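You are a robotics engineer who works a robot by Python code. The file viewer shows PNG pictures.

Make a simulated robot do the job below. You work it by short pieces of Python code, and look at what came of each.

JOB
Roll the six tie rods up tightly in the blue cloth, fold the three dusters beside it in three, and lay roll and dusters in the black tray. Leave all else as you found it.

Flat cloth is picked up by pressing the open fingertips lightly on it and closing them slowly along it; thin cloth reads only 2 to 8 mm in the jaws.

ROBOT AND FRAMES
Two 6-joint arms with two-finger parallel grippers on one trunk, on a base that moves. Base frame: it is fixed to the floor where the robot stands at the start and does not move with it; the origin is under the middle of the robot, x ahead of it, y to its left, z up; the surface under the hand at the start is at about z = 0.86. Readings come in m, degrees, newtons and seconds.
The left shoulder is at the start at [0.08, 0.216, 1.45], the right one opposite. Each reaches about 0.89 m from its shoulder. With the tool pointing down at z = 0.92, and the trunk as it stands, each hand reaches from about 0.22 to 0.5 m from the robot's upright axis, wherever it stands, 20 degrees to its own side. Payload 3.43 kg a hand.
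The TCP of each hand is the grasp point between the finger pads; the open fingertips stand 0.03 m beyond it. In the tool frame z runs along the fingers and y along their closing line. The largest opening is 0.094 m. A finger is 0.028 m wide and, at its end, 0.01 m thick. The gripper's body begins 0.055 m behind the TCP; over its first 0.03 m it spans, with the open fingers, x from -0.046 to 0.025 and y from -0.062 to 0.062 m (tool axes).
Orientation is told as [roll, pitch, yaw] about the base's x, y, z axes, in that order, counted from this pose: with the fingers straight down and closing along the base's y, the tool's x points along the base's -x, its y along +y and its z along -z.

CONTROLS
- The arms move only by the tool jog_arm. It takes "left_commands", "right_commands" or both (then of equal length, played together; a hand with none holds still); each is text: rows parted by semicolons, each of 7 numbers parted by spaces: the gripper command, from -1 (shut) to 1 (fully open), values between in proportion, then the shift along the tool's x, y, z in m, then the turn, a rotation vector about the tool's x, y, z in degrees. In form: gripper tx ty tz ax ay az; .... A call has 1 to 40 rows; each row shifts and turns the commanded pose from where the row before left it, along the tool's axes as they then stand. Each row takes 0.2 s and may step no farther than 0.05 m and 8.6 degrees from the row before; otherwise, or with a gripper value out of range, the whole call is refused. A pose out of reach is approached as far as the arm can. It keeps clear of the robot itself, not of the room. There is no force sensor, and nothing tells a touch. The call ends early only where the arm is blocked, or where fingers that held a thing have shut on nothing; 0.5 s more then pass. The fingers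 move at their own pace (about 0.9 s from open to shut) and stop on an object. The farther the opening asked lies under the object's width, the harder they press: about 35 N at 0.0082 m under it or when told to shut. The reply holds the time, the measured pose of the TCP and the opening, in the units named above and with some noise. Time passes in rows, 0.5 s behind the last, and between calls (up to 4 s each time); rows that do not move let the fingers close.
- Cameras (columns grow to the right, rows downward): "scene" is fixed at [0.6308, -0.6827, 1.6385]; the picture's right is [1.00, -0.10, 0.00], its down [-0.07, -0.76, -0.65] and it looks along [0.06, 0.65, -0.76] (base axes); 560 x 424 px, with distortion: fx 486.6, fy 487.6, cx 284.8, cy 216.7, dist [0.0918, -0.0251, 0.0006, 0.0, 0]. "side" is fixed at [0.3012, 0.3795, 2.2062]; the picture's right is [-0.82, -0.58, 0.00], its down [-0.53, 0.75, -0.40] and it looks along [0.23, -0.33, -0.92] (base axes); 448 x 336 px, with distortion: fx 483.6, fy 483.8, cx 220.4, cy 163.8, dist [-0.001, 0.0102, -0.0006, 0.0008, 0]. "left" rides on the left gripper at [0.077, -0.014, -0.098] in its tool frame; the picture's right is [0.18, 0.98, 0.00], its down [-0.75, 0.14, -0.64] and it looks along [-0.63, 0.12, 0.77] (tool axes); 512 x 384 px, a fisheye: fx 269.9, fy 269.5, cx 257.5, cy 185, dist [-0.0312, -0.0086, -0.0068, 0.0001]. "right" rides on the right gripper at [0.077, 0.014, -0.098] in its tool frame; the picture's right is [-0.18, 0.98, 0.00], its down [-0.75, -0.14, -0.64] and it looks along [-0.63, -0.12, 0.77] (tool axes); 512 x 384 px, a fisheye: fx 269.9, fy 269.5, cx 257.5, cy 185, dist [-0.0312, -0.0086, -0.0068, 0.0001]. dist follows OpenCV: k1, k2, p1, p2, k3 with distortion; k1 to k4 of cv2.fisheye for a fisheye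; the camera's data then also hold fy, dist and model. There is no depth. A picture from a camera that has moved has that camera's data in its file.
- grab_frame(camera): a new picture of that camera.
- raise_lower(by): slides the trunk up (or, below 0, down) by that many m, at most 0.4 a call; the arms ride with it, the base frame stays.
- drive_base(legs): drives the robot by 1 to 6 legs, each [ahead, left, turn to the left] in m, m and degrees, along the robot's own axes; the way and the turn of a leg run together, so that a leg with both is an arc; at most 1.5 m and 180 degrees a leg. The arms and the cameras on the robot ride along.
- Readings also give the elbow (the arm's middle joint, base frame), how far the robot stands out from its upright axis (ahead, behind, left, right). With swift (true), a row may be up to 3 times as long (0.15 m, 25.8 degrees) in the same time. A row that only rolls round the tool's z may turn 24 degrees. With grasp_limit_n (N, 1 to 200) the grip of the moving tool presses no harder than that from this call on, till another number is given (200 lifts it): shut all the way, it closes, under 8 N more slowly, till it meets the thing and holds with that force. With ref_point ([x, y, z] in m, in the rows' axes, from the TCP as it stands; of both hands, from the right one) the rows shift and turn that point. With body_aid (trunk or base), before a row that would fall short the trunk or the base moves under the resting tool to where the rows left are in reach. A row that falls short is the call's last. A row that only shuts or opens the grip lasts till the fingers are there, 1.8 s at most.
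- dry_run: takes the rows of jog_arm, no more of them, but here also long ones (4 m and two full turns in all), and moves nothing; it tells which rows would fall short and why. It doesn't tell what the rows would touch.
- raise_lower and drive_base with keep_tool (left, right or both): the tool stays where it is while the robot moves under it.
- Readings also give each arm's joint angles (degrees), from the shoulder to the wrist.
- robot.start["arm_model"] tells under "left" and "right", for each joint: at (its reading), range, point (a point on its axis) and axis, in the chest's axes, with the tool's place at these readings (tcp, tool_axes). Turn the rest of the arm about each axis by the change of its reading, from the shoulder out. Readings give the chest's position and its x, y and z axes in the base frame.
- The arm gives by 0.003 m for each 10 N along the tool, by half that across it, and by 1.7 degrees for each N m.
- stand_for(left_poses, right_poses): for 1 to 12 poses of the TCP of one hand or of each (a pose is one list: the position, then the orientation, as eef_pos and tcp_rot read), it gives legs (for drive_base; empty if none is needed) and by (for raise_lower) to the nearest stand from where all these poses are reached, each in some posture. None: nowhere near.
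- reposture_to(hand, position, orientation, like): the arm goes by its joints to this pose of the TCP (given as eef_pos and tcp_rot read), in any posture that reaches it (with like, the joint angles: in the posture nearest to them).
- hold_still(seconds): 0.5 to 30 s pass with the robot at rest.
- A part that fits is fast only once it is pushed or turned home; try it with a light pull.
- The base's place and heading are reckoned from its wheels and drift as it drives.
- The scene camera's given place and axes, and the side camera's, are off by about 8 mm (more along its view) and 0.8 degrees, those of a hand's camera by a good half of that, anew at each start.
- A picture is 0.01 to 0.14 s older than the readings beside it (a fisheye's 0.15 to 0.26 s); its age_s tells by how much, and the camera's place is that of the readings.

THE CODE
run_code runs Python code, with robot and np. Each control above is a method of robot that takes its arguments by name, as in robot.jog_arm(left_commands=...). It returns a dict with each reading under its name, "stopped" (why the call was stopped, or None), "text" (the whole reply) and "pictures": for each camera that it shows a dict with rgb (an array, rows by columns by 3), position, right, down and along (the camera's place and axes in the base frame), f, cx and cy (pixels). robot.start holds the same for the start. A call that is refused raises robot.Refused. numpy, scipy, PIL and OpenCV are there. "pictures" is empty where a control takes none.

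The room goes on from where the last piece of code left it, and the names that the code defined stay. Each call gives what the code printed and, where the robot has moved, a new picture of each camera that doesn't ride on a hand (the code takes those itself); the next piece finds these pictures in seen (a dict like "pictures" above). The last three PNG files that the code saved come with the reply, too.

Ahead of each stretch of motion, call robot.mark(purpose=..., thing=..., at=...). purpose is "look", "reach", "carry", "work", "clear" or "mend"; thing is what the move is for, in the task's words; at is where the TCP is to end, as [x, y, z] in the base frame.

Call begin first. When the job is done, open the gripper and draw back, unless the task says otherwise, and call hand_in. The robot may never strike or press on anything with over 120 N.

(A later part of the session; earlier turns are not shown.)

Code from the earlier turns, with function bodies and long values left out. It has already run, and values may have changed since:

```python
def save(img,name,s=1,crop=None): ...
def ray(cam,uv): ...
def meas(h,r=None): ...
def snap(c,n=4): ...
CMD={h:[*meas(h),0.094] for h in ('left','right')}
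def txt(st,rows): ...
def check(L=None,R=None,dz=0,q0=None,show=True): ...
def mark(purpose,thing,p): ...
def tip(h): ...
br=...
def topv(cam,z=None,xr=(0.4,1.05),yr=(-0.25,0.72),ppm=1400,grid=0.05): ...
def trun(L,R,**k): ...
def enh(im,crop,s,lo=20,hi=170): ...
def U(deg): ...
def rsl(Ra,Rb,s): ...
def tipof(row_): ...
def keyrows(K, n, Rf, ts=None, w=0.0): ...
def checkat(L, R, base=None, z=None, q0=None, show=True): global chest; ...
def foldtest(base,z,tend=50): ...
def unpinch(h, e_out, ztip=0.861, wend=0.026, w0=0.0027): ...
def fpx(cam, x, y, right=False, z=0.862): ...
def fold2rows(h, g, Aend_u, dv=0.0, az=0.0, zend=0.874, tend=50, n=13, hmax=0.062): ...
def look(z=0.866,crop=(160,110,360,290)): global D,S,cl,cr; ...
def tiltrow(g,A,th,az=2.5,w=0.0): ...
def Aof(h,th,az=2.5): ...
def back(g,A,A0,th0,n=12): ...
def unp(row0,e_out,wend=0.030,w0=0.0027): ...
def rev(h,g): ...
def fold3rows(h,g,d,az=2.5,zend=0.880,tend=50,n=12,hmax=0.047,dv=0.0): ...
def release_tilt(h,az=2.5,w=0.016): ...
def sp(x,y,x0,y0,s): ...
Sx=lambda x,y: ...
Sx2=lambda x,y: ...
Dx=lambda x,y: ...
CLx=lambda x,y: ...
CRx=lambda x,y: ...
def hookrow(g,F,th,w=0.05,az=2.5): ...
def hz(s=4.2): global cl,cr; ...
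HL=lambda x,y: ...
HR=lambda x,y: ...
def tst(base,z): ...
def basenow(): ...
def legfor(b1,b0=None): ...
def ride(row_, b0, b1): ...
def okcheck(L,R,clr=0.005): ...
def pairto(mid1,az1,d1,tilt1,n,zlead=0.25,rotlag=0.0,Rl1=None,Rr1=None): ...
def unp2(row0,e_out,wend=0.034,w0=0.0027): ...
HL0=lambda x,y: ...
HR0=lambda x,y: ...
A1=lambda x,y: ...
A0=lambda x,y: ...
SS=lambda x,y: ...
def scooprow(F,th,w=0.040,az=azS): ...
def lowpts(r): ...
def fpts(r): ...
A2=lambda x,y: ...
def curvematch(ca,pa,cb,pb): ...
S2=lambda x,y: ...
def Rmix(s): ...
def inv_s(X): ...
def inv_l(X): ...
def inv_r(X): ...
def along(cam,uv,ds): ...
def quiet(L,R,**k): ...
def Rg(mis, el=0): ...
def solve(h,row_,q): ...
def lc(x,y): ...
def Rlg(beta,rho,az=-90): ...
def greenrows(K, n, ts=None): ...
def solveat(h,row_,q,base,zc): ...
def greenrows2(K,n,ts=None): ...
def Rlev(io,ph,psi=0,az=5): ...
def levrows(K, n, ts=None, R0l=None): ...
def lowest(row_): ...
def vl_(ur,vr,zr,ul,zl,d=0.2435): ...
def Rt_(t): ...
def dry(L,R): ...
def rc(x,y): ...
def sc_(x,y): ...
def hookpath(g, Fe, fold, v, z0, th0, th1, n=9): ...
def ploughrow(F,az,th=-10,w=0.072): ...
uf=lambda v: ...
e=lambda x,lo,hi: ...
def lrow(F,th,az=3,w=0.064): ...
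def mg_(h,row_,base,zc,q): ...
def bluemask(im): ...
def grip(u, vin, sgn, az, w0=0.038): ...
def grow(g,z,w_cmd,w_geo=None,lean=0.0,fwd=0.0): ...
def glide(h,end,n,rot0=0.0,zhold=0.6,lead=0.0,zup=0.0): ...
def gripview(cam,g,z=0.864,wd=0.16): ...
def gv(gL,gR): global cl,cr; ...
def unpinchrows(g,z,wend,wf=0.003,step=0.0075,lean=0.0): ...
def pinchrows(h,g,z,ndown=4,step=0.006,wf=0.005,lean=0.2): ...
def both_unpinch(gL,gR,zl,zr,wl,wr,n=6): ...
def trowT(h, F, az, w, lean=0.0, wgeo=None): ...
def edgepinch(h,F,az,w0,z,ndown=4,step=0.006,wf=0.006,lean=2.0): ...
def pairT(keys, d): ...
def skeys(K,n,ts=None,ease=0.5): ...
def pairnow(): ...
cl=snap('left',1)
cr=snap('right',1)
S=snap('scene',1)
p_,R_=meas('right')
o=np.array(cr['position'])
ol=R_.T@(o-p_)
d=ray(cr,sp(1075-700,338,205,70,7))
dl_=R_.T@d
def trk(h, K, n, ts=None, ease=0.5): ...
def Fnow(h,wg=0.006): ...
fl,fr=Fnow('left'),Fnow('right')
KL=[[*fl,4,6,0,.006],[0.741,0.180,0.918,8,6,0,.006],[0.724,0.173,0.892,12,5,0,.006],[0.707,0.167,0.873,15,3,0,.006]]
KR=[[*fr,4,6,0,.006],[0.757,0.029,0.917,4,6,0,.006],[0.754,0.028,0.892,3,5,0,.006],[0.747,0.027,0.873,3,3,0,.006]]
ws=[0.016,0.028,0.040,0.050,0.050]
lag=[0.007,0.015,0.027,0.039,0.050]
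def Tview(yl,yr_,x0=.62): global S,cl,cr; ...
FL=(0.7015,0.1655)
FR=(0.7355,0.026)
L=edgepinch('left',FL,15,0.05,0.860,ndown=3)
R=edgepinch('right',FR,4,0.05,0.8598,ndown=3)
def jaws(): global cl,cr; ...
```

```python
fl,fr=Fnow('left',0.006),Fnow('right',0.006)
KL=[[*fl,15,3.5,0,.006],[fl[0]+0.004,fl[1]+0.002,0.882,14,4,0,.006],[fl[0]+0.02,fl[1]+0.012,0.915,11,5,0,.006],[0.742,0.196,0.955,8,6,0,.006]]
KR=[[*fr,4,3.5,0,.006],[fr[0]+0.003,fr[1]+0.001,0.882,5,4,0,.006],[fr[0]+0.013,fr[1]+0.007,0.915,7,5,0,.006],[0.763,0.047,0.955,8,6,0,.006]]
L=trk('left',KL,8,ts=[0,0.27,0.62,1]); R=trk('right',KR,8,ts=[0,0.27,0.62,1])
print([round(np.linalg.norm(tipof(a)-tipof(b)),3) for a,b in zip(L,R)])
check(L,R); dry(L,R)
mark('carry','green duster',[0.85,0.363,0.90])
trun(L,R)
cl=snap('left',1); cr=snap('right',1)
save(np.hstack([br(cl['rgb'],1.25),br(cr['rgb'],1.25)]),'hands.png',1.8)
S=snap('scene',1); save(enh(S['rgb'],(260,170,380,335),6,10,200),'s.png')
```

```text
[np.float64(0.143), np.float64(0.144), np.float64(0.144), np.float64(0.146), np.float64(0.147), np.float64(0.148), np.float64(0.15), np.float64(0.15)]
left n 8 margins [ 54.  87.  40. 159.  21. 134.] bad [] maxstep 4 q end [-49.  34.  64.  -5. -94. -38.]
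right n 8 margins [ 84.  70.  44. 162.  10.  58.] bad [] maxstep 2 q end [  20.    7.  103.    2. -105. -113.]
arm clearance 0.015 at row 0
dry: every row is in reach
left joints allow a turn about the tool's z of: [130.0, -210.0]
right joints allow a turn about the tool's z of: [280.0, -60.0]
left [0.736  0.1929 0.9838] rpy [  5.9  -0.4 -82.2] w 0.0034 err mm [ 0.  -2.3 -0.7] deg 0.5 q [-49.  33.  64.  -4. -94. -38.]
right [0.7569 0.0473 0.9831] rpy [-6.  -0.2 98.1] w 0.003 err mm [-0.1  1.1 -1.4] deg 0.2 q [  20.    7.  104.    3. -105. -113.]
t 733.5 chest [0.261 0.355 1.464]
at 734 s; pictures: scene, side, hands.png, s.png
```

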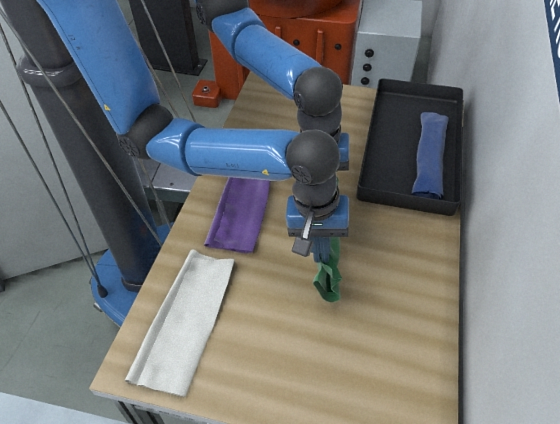

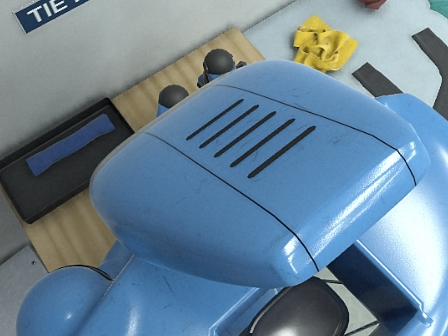

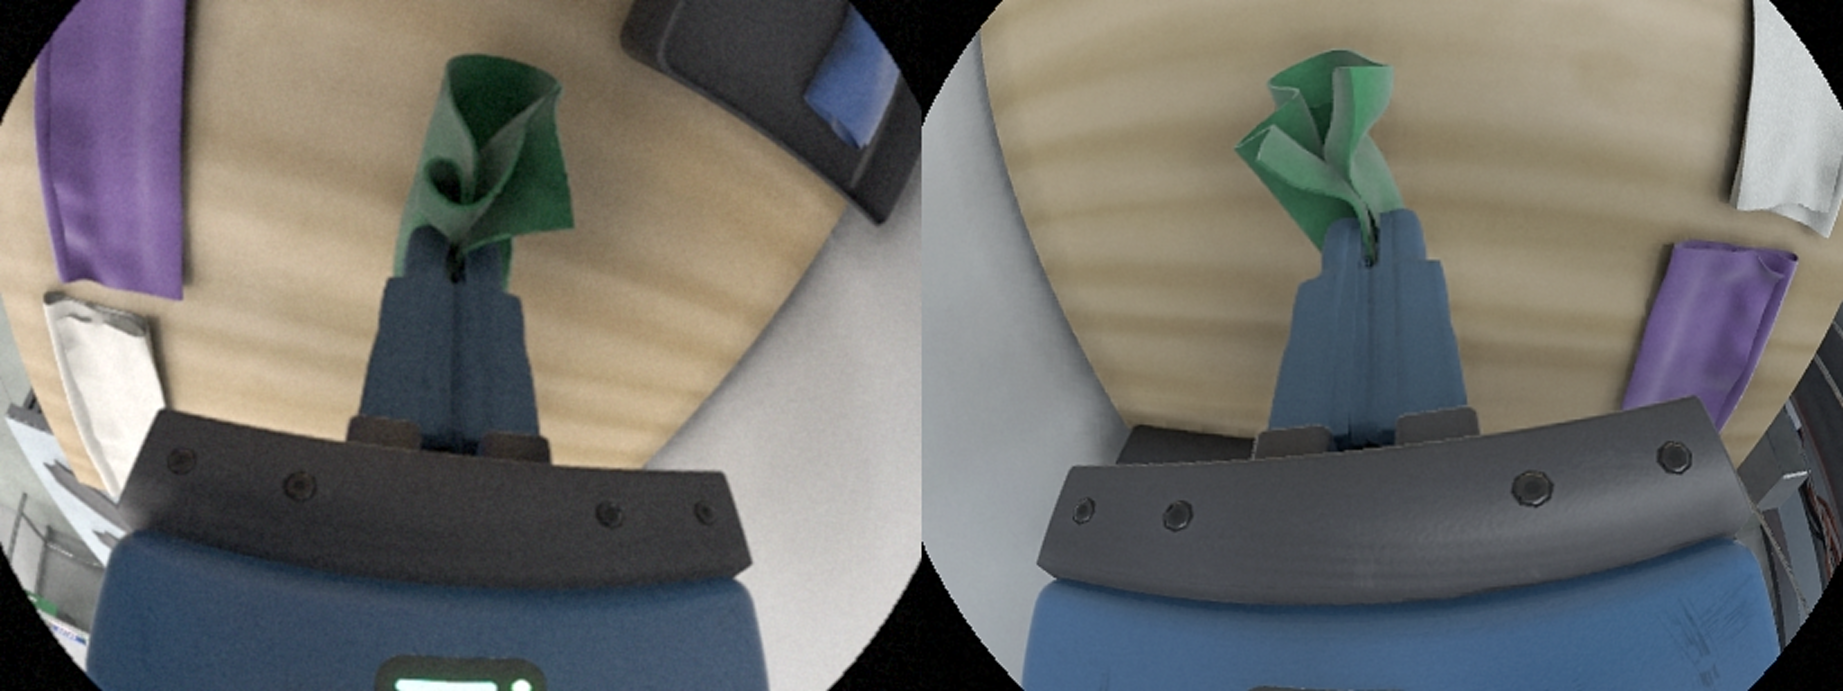

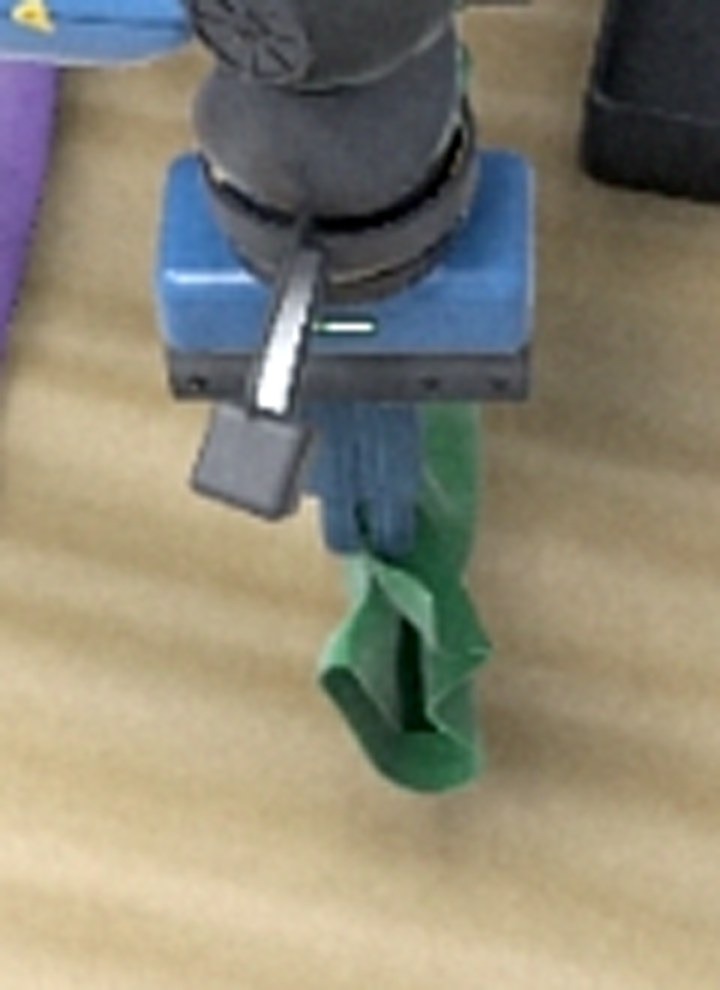

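```python
cl=snap('left',2); cr=snap('right',2)
save(np.hstack([enh(cl['rgb'],(195,15,335,185),6.5,5,140),enh(cr['rgb'],(155,15,295,185),6.5,10,170)]),'hands.png')
```

```text
at 734 s; pictures: hands.png
```

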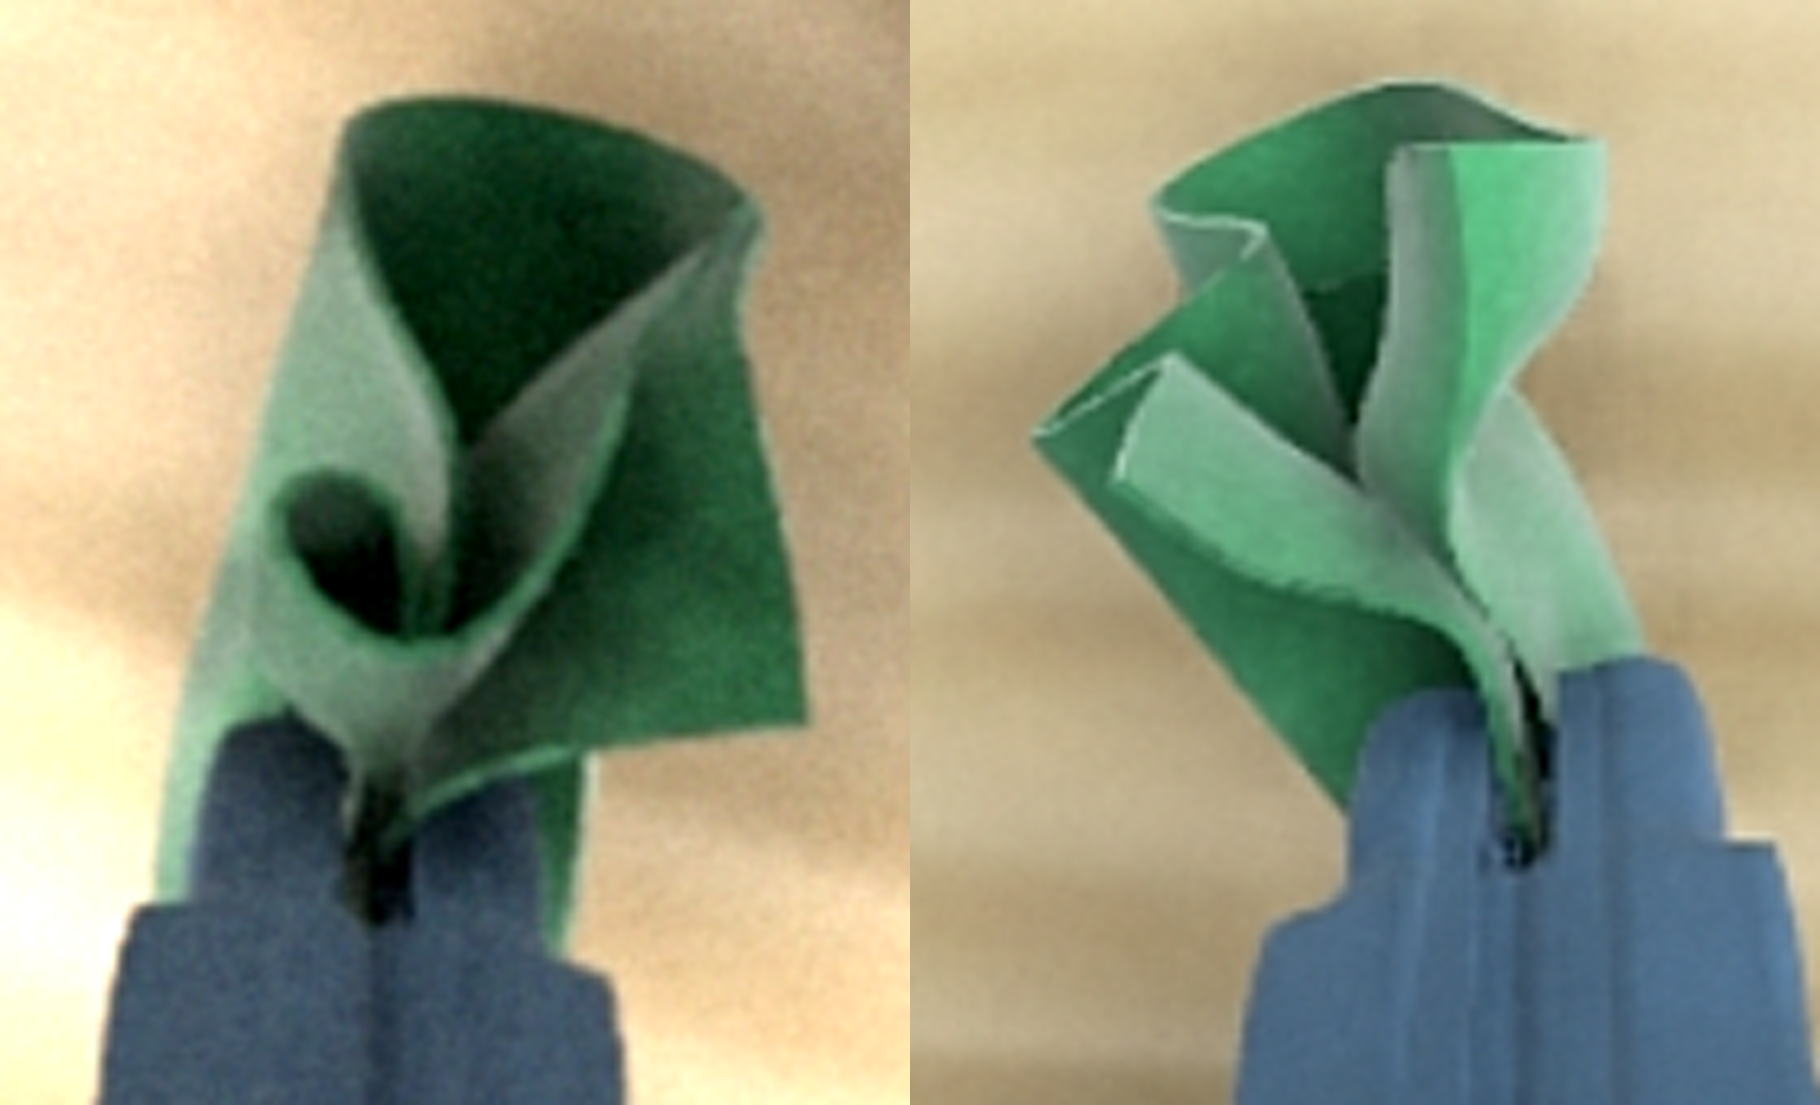

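```python
def pairF(keys):
    # keys: u,v,z (midpoint of the far pad edges), az, lean, spacing, w_cmd, w_geo
    L=[];R=[]
    for u,v,z,az,ln,d,w_,wg in keys:
        c_=np.array([u,v,z]); e=U(az+90)*d/2
        L.append(trowT('left',c_+e,az,max(w_,0),ln,wg)); R.append(trowT('right',c_-e,az,max(w_,0),ln,wg))
    return L,R
fl,fr=Fnow('left'),Fnow('right'); m=(fl+fr)/2; print(m)
K=[[*m,8,6,0.150,0,.006],[0.765,0.165,0.986,7,7,0.1445,0,.006],[0.815,0.28,0.993,4,8,0.144,0,.006],[0.875,0.40,0.988,1,8,0.144,0,.006],[0.898,0.44,0.95,0,8,0.144,0,.006]]
L,R=pairF(skeys(K,15,ts=[0,0.2,0.48,0.76,1]))
for a,b in zip(L,R): print(tipof(a).round(3),tipof(b).round(3))
q_=check(L,R); dry(L,R)
K2=[[0.898,0.44,0.95,0,8,0.144,0,.006],[0.892,0.44,0.93,0,7,0.144,0,.006],[0.868,0.44,0.91,0,4,0.144,0,.006],[0.846,0.44,0.879,0,0,0.144,0,.006]]
L2,R2_=pairF(skeys(K2,8)); check(L2,R2_,q0=q_)
trun(L,R)
cl=snap('left',1); cr=snap('right',1)
save(np.hstack([br(cl['rgb'],1.4),br(cr['rgb'],1.4)]),'hands.png',1.8)
S=snap('scene',2); save(enh(S['rgb'],(350,100,480,230),7,5,170),'s.png')
```

```text
[0.7525 0.1215 0.955 ]
[0.74  0.201 0.963] [0.761 0.054 0.963]
[0.744 0.21  0.973] [0.763 0.065 0.973]
[0.749 0.224 0.982] [0.767 0.08  0.982]
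[0.756 0.243 0.987] [0.773 0.099 0.987]
[0.768 0.27  0.989] [0.783 0.127 0.989]
[0.784 0.305 0.992] [0.797 0.162 0.992]
[0.802 0.342 0.993] [0.813 0.199 0.993]
[0.821 0.38  0.992] [0.83  0.236 0.992]
[0.842 0.42  0.991] [0.848 0.276 0.991]
[0.861 0.455 0.989] [0.865 0.311 0.989]
[0.873 0.476 0.987] [0.876 0.332 0.987]
[0.882 0.492 0.979] [0.883 0.348 0.979]
[0.889 0.503 0.969] [0.889 0.359 0.969]
[0.893 0.509 0.958] [0.893 0.365 0.958]
[0.895 0.512 0.95 ] [0.895 0.368 0.95 ]
left n 15 margins [ 58.  91.  63. 159.  13.  89.] bad [] maxstep 6 q end [-12.  32.  65.  -1. -90. -83.]
right n 15 margins [ 88.  73.  39. 161.   5.  61.] bad [] maxstep 7 q end [-19.  34.  63.  -3. -89. -67.]
arm clearance 0.034 at row 0
dry: every row is in reach
left n 8 margins [ 95.  92.  56. 163.  26.  89.] bad [] maxstep 2 q end [-12.  29.  58.  -0. -87. -83.]
right n 8 margins [ 87.  90.  53. 161.  27. 106.] bad [] maxstep 2 q end [-20.  31.  55.  -0. -86. -66.]
arm clearance 0.040 at row 3
left joints allow a turn about the tool's z of: [80.0, -250.0]
right joints allow a turn about the tool's z of: [230.0, -100.0]
left [0.8915 0.5105 0.9777] rpy [  8.    0.  -90.1] w 0.0034 err mm [ 0.7 -1.5 -1.6] deg 0.1 q [-12.  32.  65.  -1. -89. -83.]
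right [0.8916 0.3671 0.9781] rpy [-7.8  0.1 89.9] w 0.003 err mm [ 0.7 -0.9 -1.2] deg 0.3 q [-19.  34.  62.  -3. -89. -66.]
t 737.2 chest [0.261 0.355 1.464]
at 737 s; pictures: scene, side, hands.png, s.png
```

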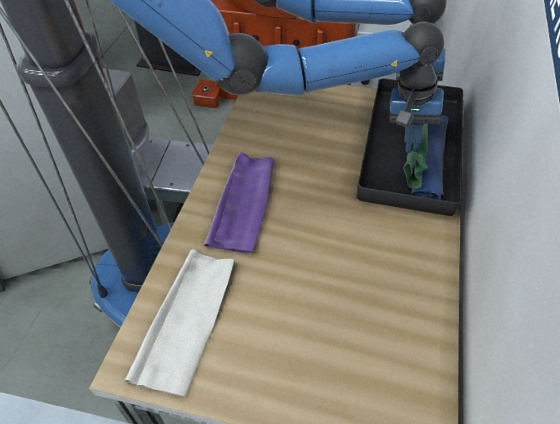

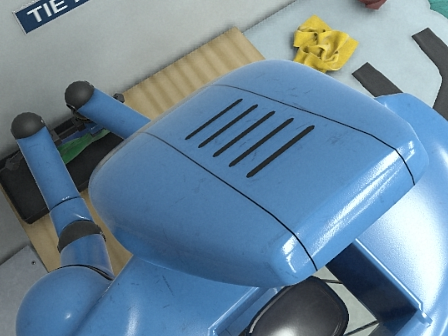

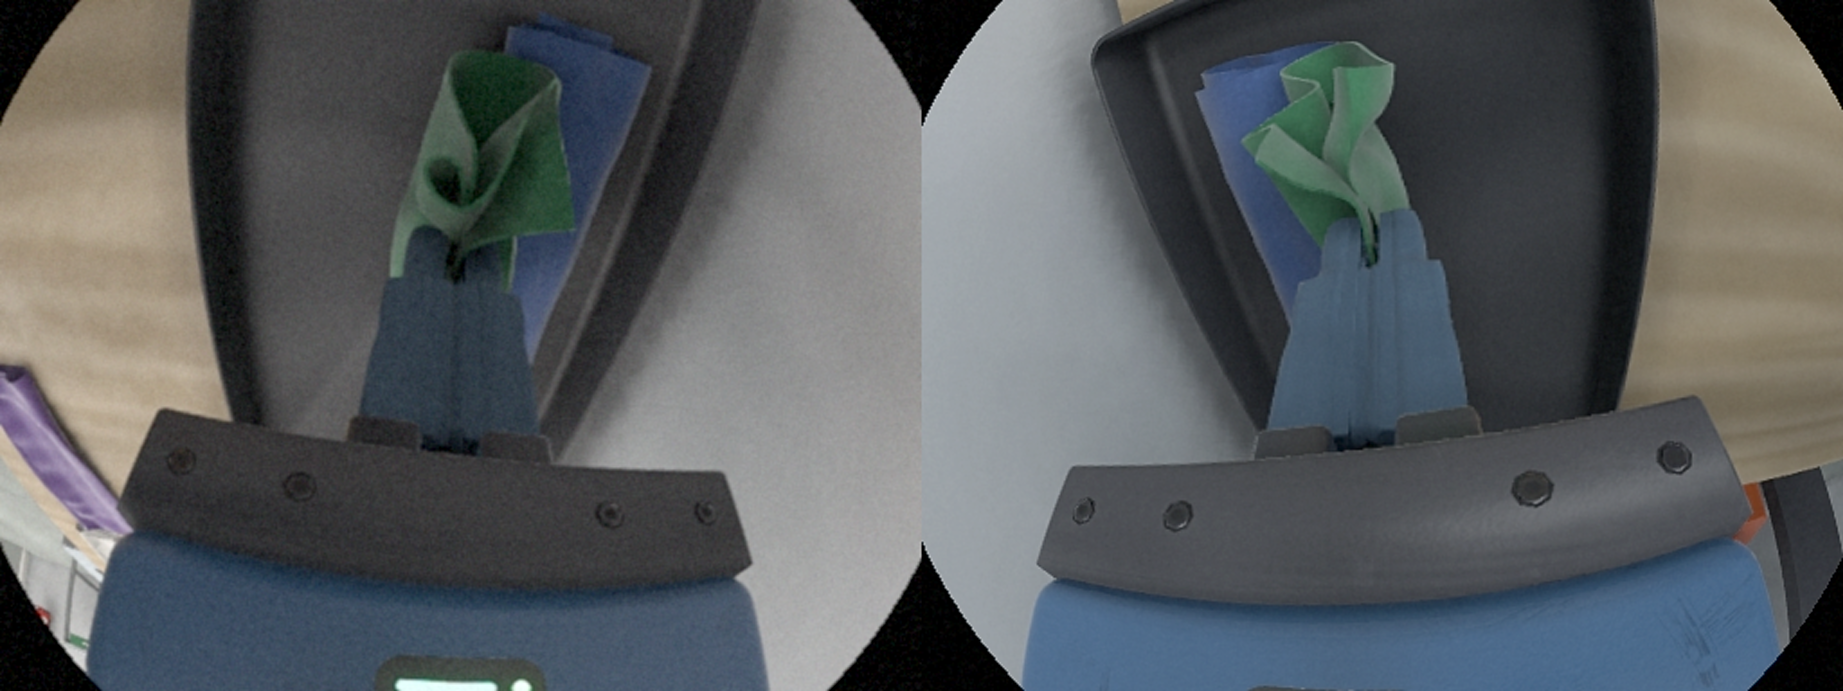

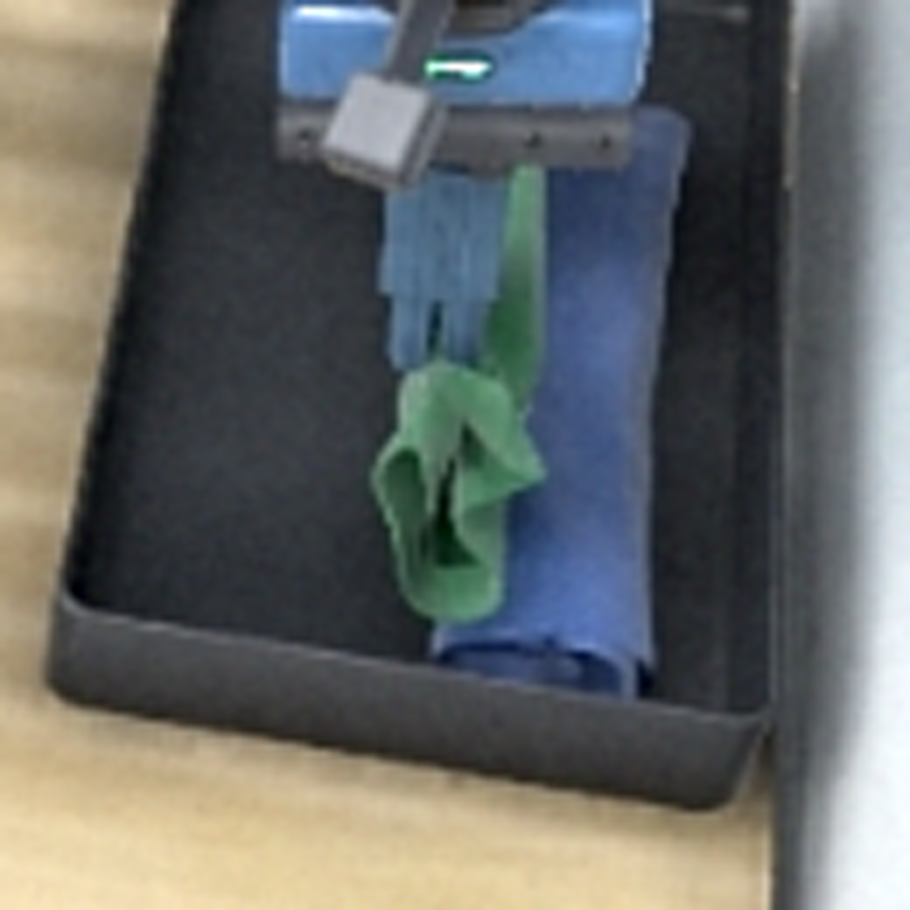

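```python
K2=[[0.898,0.44,0.95,0,8,0.144,0,.006],[0.894,0.44,0.922,0,7,0.144,0,.006],[0.872,0.44,0.899,0,4,0.1445,0,.006],[0.845,0.44,0.879,0,0,0.145,0,.006]]
L,R=pairF(skeys(K2,9)); dry(L,R)
mark('carry','green duster',R[-1][0])
trun(L,R)
cl=snap('left',1); cr=snap('right',1)
save(np.hstack([br(cl['rgb'],1.4),br(cr['rgb'],1.4)]),'hands.png',1.8)
S=snap('scene',2); save(enh(S['rgb'],(350,100,480,230),7,5,170),'s.png')
```

```text
dry: every row is in reach
left joints allow a turn about the tool's z of: [90.0, -250.0]
right joints allow a turn about the tool's z of: [230.0, -100.0]
left [0.8419 0.5109 0.9077] rpy [ -0.2   0.  -90. ] w 0.0034 err mm [-0.1 -1.6 -1.3] deg 0.2 q [-12.  29.  58.   0. -87. -83.]
right [0.8425 0.3666 0.9083] rpy [-0.1 -0.2 90. ] w 0.003 err mm [ 0.5 -0.9 -0.7] deg 0.2 q [-20.  31.  55.   0. -86. -66.]
t 739.6 chest [0.26  0.355 1.464]
at 740 s; pictures: scene, side, hands.png, s.png
```

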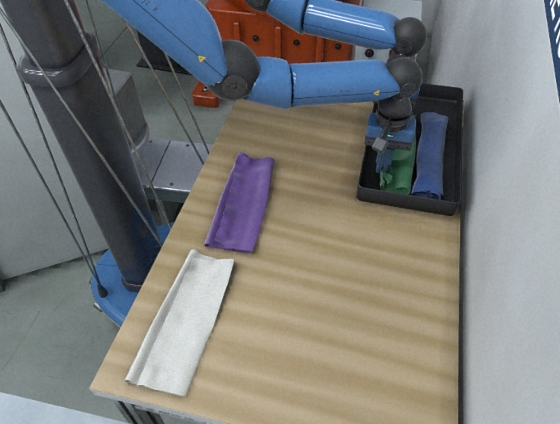

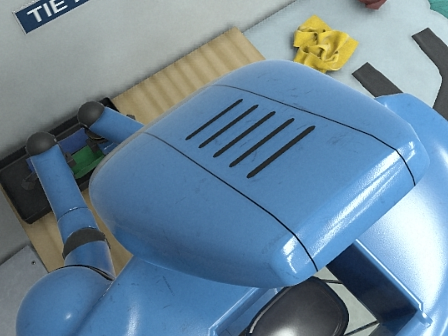

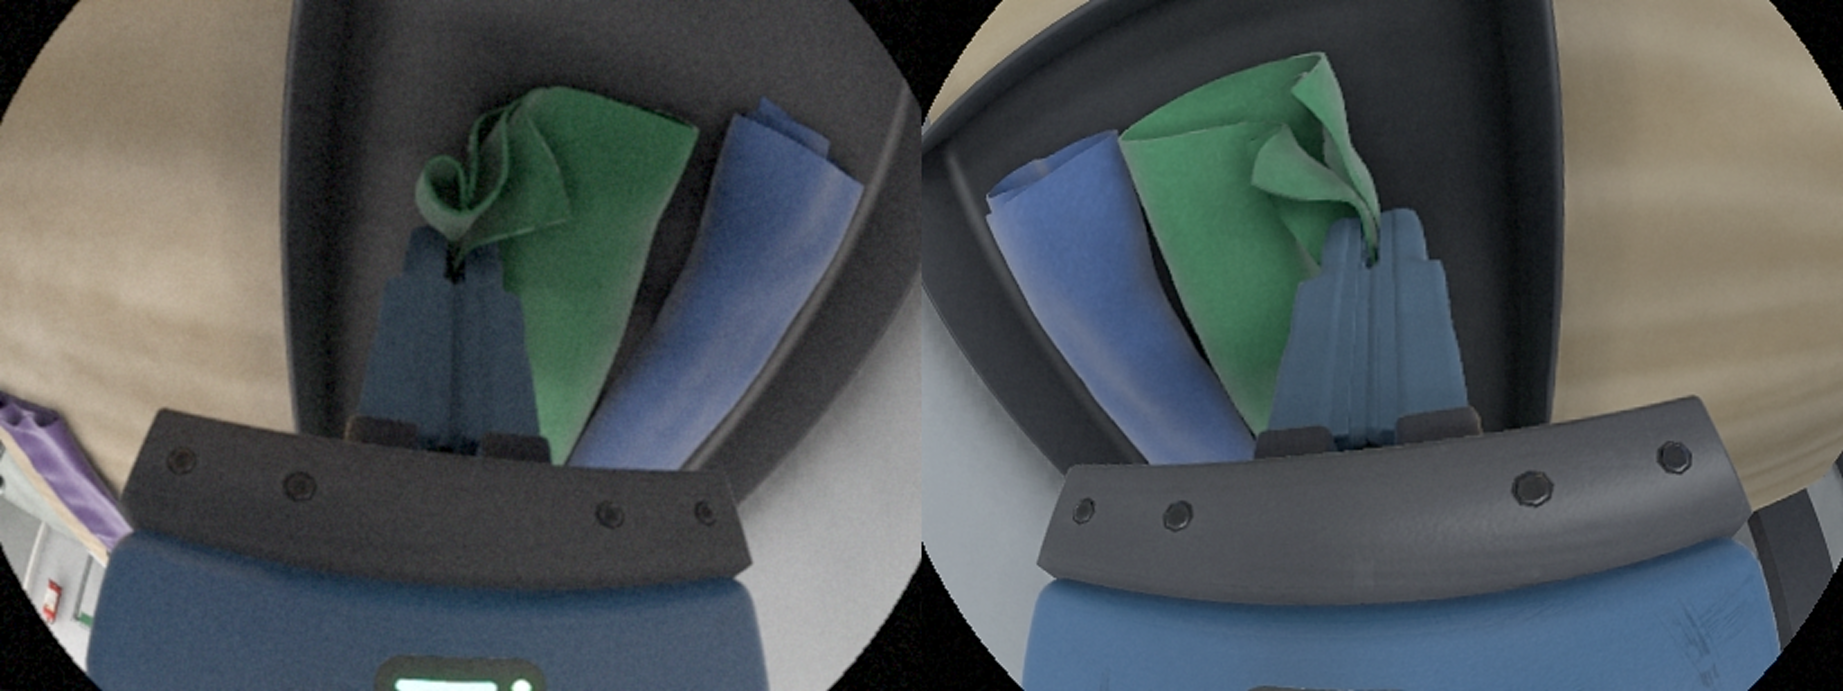

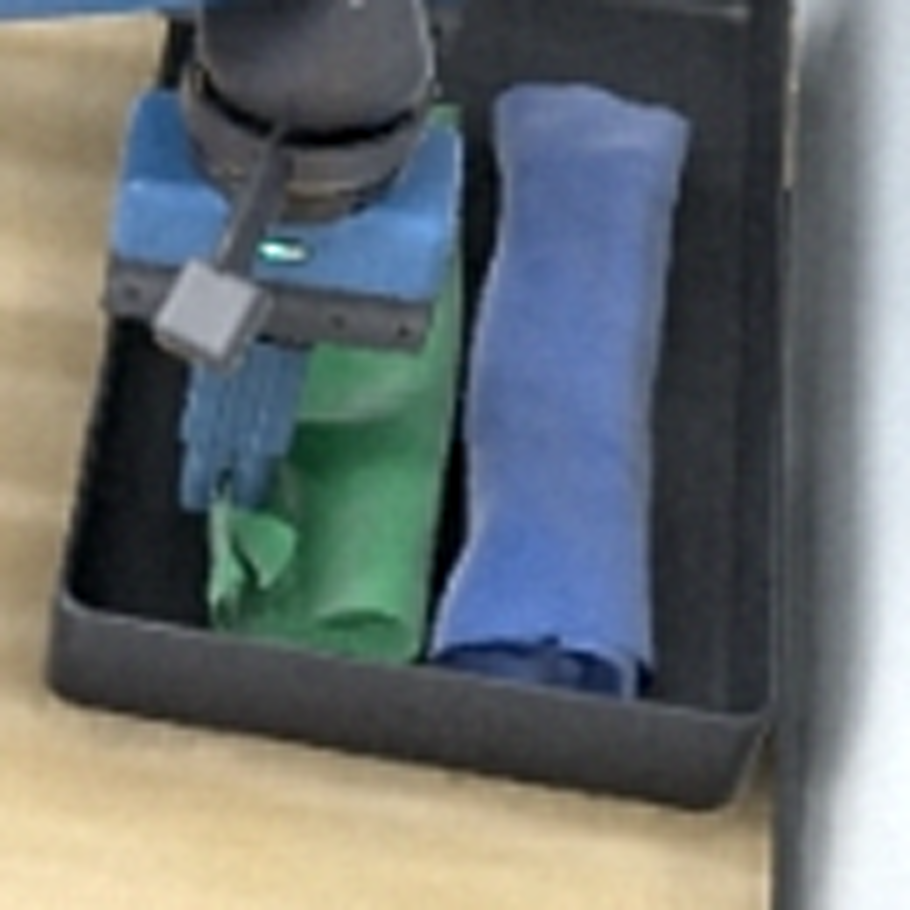

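```python
def releaseT(u,v,z,d,zup=0.922):
    K=[[u,v,z,0,0,d,0.014,0.004],[u,v,z+0.001,0,0,d,0.022,0.012],[u,v,z+0.002,0,0,d,0.022,0.021],[u-0.001,v,z+0.007,0,0,d,0.022,0.022],[u-0.002,v,z+0.016,0,0,d,0.022,0.022],[u-0.003,v,z+0.028,0,0,d,0.03,0.022],[u-0.005,v,(z+0.028+zup)/2+0.002,0,0,d,0.04,0.03],[u-0.006,v,zup,0,0,d,0.05,0.04]]
    return pairF(K)
L,R=releaseT(0.845,0.44,0.879,0.145,0.928); dry(L,R)
mark('clear','green duster',R[-1][0])
trun(L,R)
def trayview():
    global cl,cr,S
    cl=snap('left',2); cr=snap('right',2); S=snap('scene',3)
    save(np.hstack([br(cl['rgb'],1.4),br(cr['rgb'],1.4)]),'hands.png',1.8)
    save(enh(S['rgb'],(350,90,480,230),7,5,190),'s.png')
    save(np.hstack([br(topv(cl,0.868,xr=(.79,.97),yr=(.44,.62),ppm=4500,grid=0.02),1.5),br(topv(cr,0.868,xr=(.79,.97),yr=(.27,.45),ppm=4500,grid=0.02),1.5)]),'top.png')
trayview()
```

```text
dry: every row is in reach
left joints allow a turn about the tool's z of: [90.0, -250.0]
right joints allow a turn about the tool's z of: [230.0, -100.0]
left [0.8187 0.5124 0.9569] rpy [  0.   0. -90.] w 0.0498 err mm [-0.3 -0.1 -1.1] deg 0.0 q [-12.  24.  75.   0. -99. -83.]
right [0.8188 0.3662 0.9572] rpy [ 0.3 -0.1 90.1] w 0.0505 err mm [-0.2 -1.3 -0.8] deg 0.3 q [-21.  26.  72.   0. -98. -65.]
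t 741.6 chest [0.26  0.355 1.464]
at 742 s; pictures: scene, side, hands.png, s.png, top.png
```

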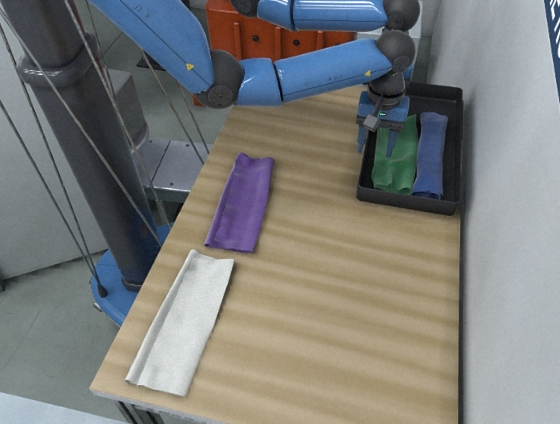

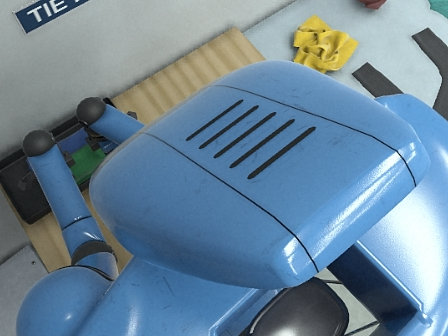

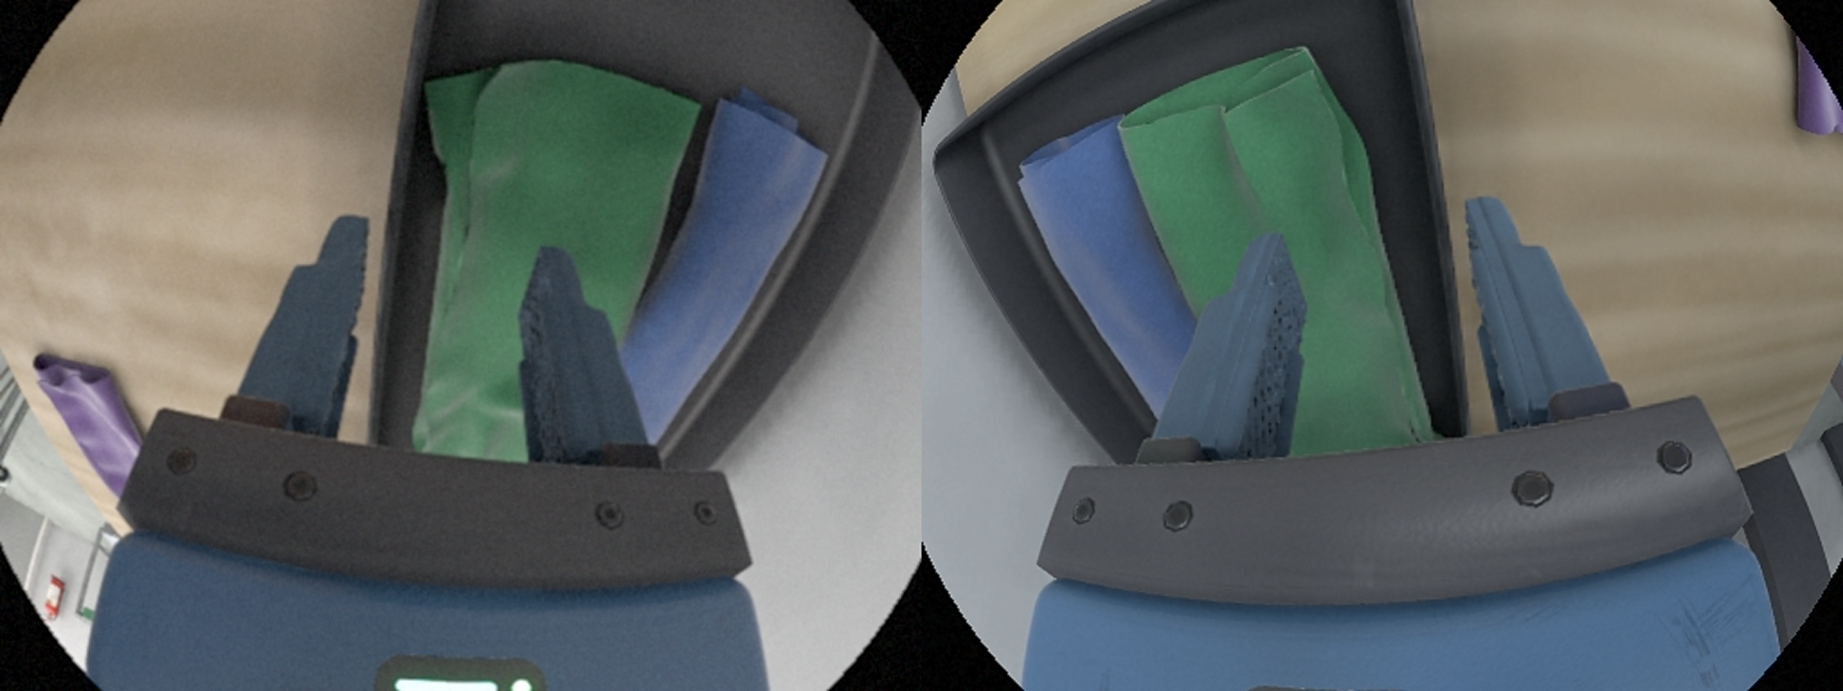

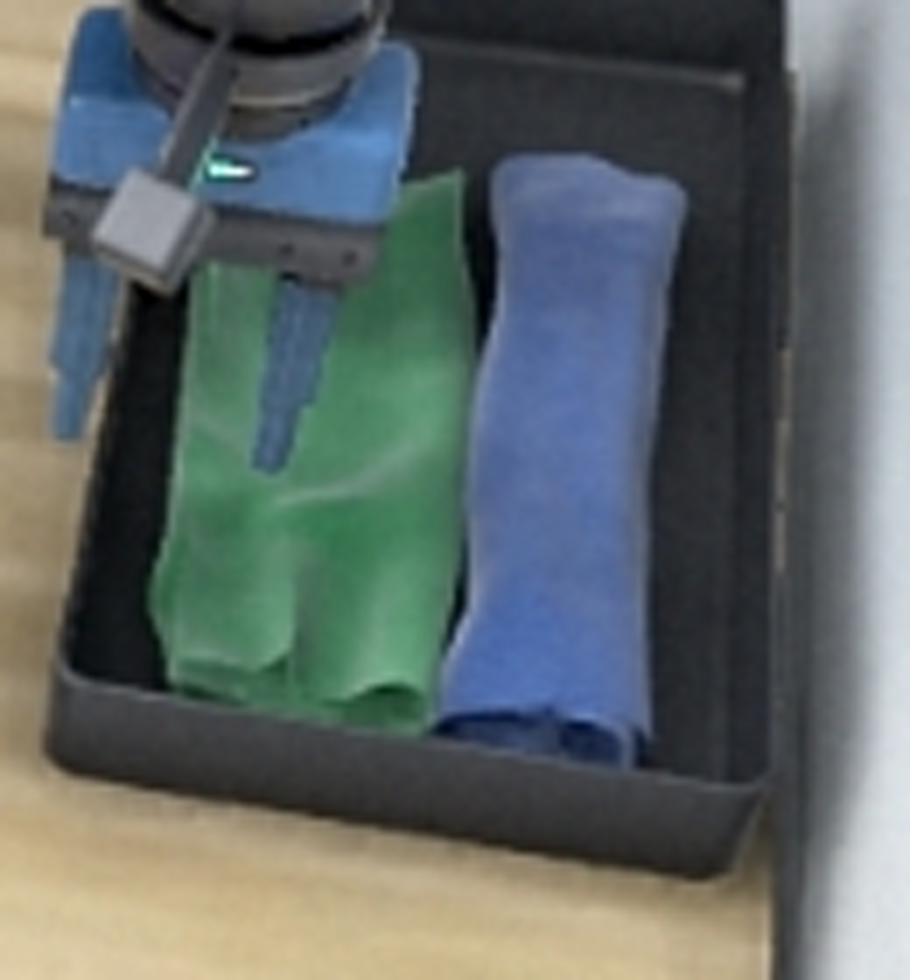

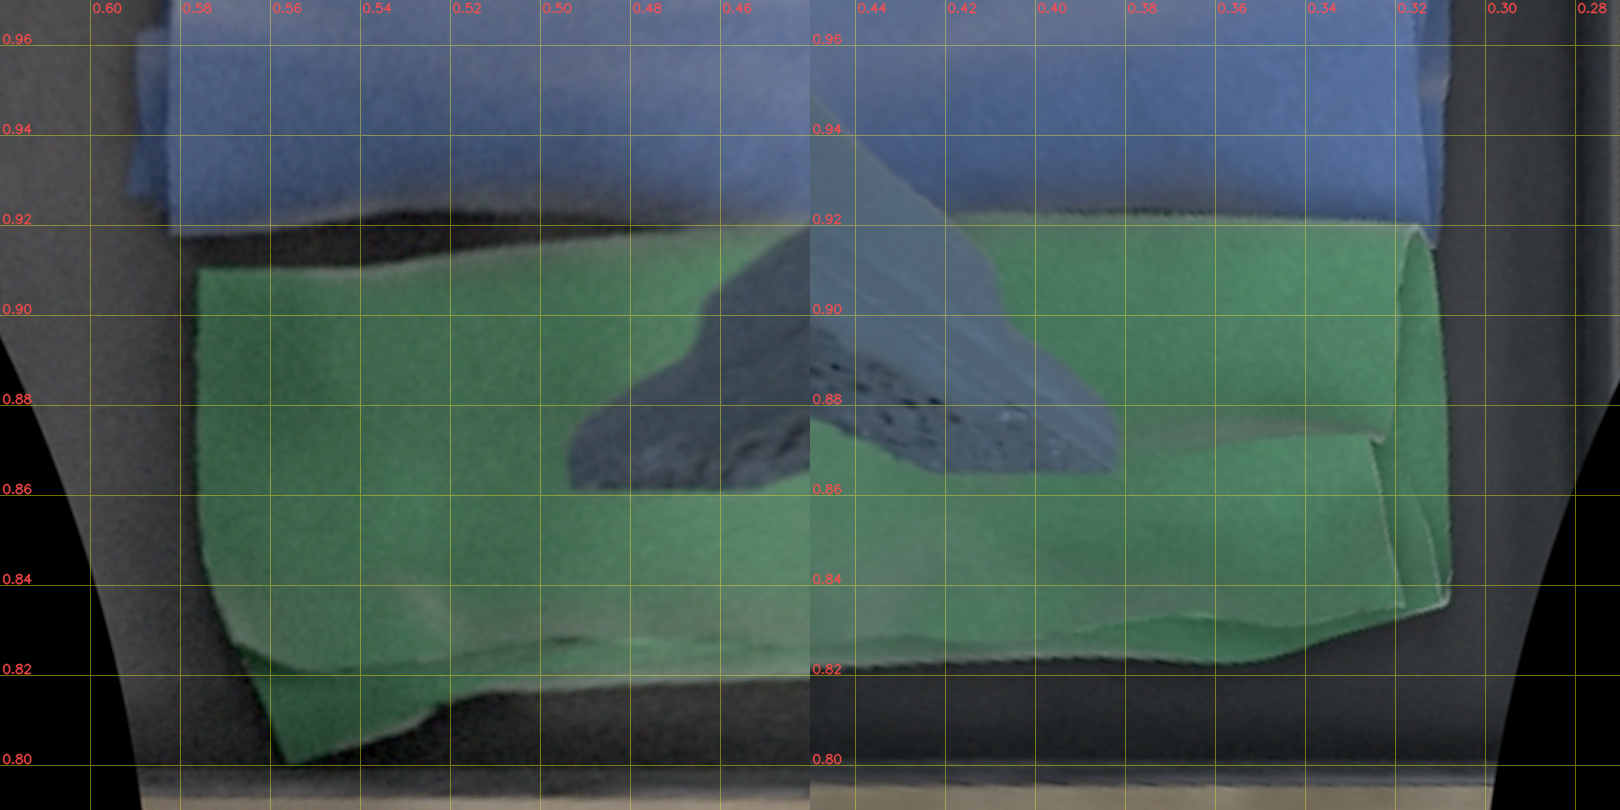

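```python
def drytest(L,R,b1=None):
    b0=basenow()
    if b1 is not None: L=[ride(x,b1,b0) for x in L]; R=[ride(x,b1,b0) for x in R]
    k={'left_commands':txt(CMD['left'],L),'right_commands':txt(CMD['right'],R)}
    try: return robot.dry_run(**k)['text'][:420]
    except robot.Refused as e: return 'refused '+str(e)
def seqP(vl=0.30,vr=0.14):
    L=[trowT('left',[0.60,0.36,0.93],2,0.05,2),trowT('left',[0.541,vl,0.885],2,0.05,2),trowT('left',[0.541,vl,0.86],2,0.05,2),trowT('left',[0.541,vl,0.86],2,0.0,3.5,0.006)]
    R=[trowT('right',[0.61,0.2,0.93],3,0.05,2),trowT('right',[0.556,vr,0.885],3,0.05,2),trowT('right',[0.556,vr,0.86],3,0.05,2),trowT('right',[0.556,vr,0.86],3,0.0,3.5,0.006)]
    a,b=pairF([[0.57,0.22,0.91,5,6,0.16,0,.006],[0.61,0.23,0.95,5,8,0.16,0,.006],[0.72,0.30,0.99,3,8,0.16,0,.006],[0.87,0.42,0.99,0,8,0.16,0,.006],[0.895,0.44,0.955,0,8,0.16,0,.006],[0.892,0.44,0.93,0,7,0.16,0,.006],[0.845,0.44,0.886,0,0,0.16,0,.006]])
    return L+a,R+b
for b1 in [None,(0.26,0.355,0),(0.255,0.325,3),(0.25,0.31,4),(0.25,0.31,2)]:
    print(b1,drytest(*seqP(),b1),'\n')
print(drytest(*seqP(0.315,0.13)))
```

```text
None left hand would fall short: row 2, 3 (row 2: the arm would meet the robot's body; short by 0.006 m and 0.0 degrees; another posture of the arm reaches the last pose; with body_aid the robot looks for a place from which the rows are in reach) 

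(0.26, 0.355, 0) every row is in reach 

(0.255, 0.325, 3) every row is in reach 

(0.25, 0.31, 4) every row is in reach 

(0.25, 0.31, 2) every row is in reach 

every row is in reach
at 742 s; pictures: scene, side
```

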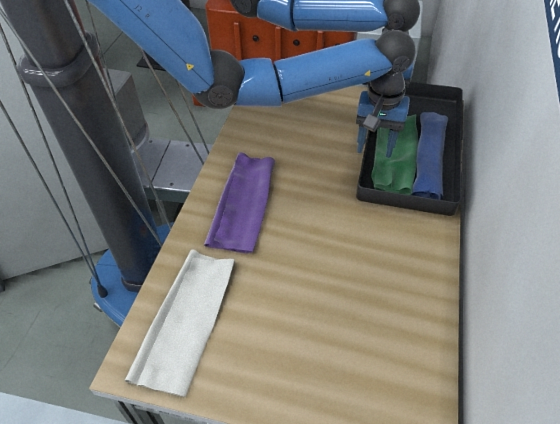

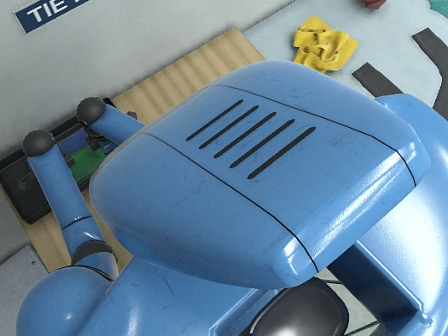

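```python
aL=trowT('left',[0.543,0.316,0.886],2,0.05,2); aR=trowT('right',[0.556,0.13,0.886],3,0.05,2)
L=glide('left',aL,12,zhold=0.45,zup=0.004); R=glide('right',aR,12,zhold=0.45,zup=0.004,lead=0.1)
check(L,R); dry(L,R)
mark('reach','purple duster',[0.55,0.13,0.89])
trun(L,R)
Tview(0.31,0.13,x0=.46)
```

```text
left n 12 margins [ 48.  61.  40. 162.   9.  91.] bad [] maxstep 5 q end [-59.  -5. 105.  -2. -99. -34.]
right n 12 margins [ 87.  35.  22. 164.   8.  73.] bad [] maxstep 7 q end [ 11. -31. 125.   0. -92. -99.]
arm clearance 0.045 at row 0
dry: every row is in reach
left joints allow a turn about the tool's z of: [130.0, -200.0]
right joints allow a turn about the tool's z of: [270.0, -70.0]
left [0.5162 0.3158 0.9147] rpy [  1.9   0.1 -88.2] w 0.0498 err mm [-0.7  0.7 -0.4] deg 0.3 q [-59.  -5. 106.  -2. -99. -34.]
right [0.5296 0.1283 0.9144] rpy [-1.8 -0.1 93. ] w 0.0505 err mm [-0.4 -0.4 -0.7] deg 0.2 q [  11.  -31.  125.    0.  -92. -100.]
t 744.5 chest [0.26  0.355 1.464]
at 745 s; pictures: scene, side, hands.png, top.png
```

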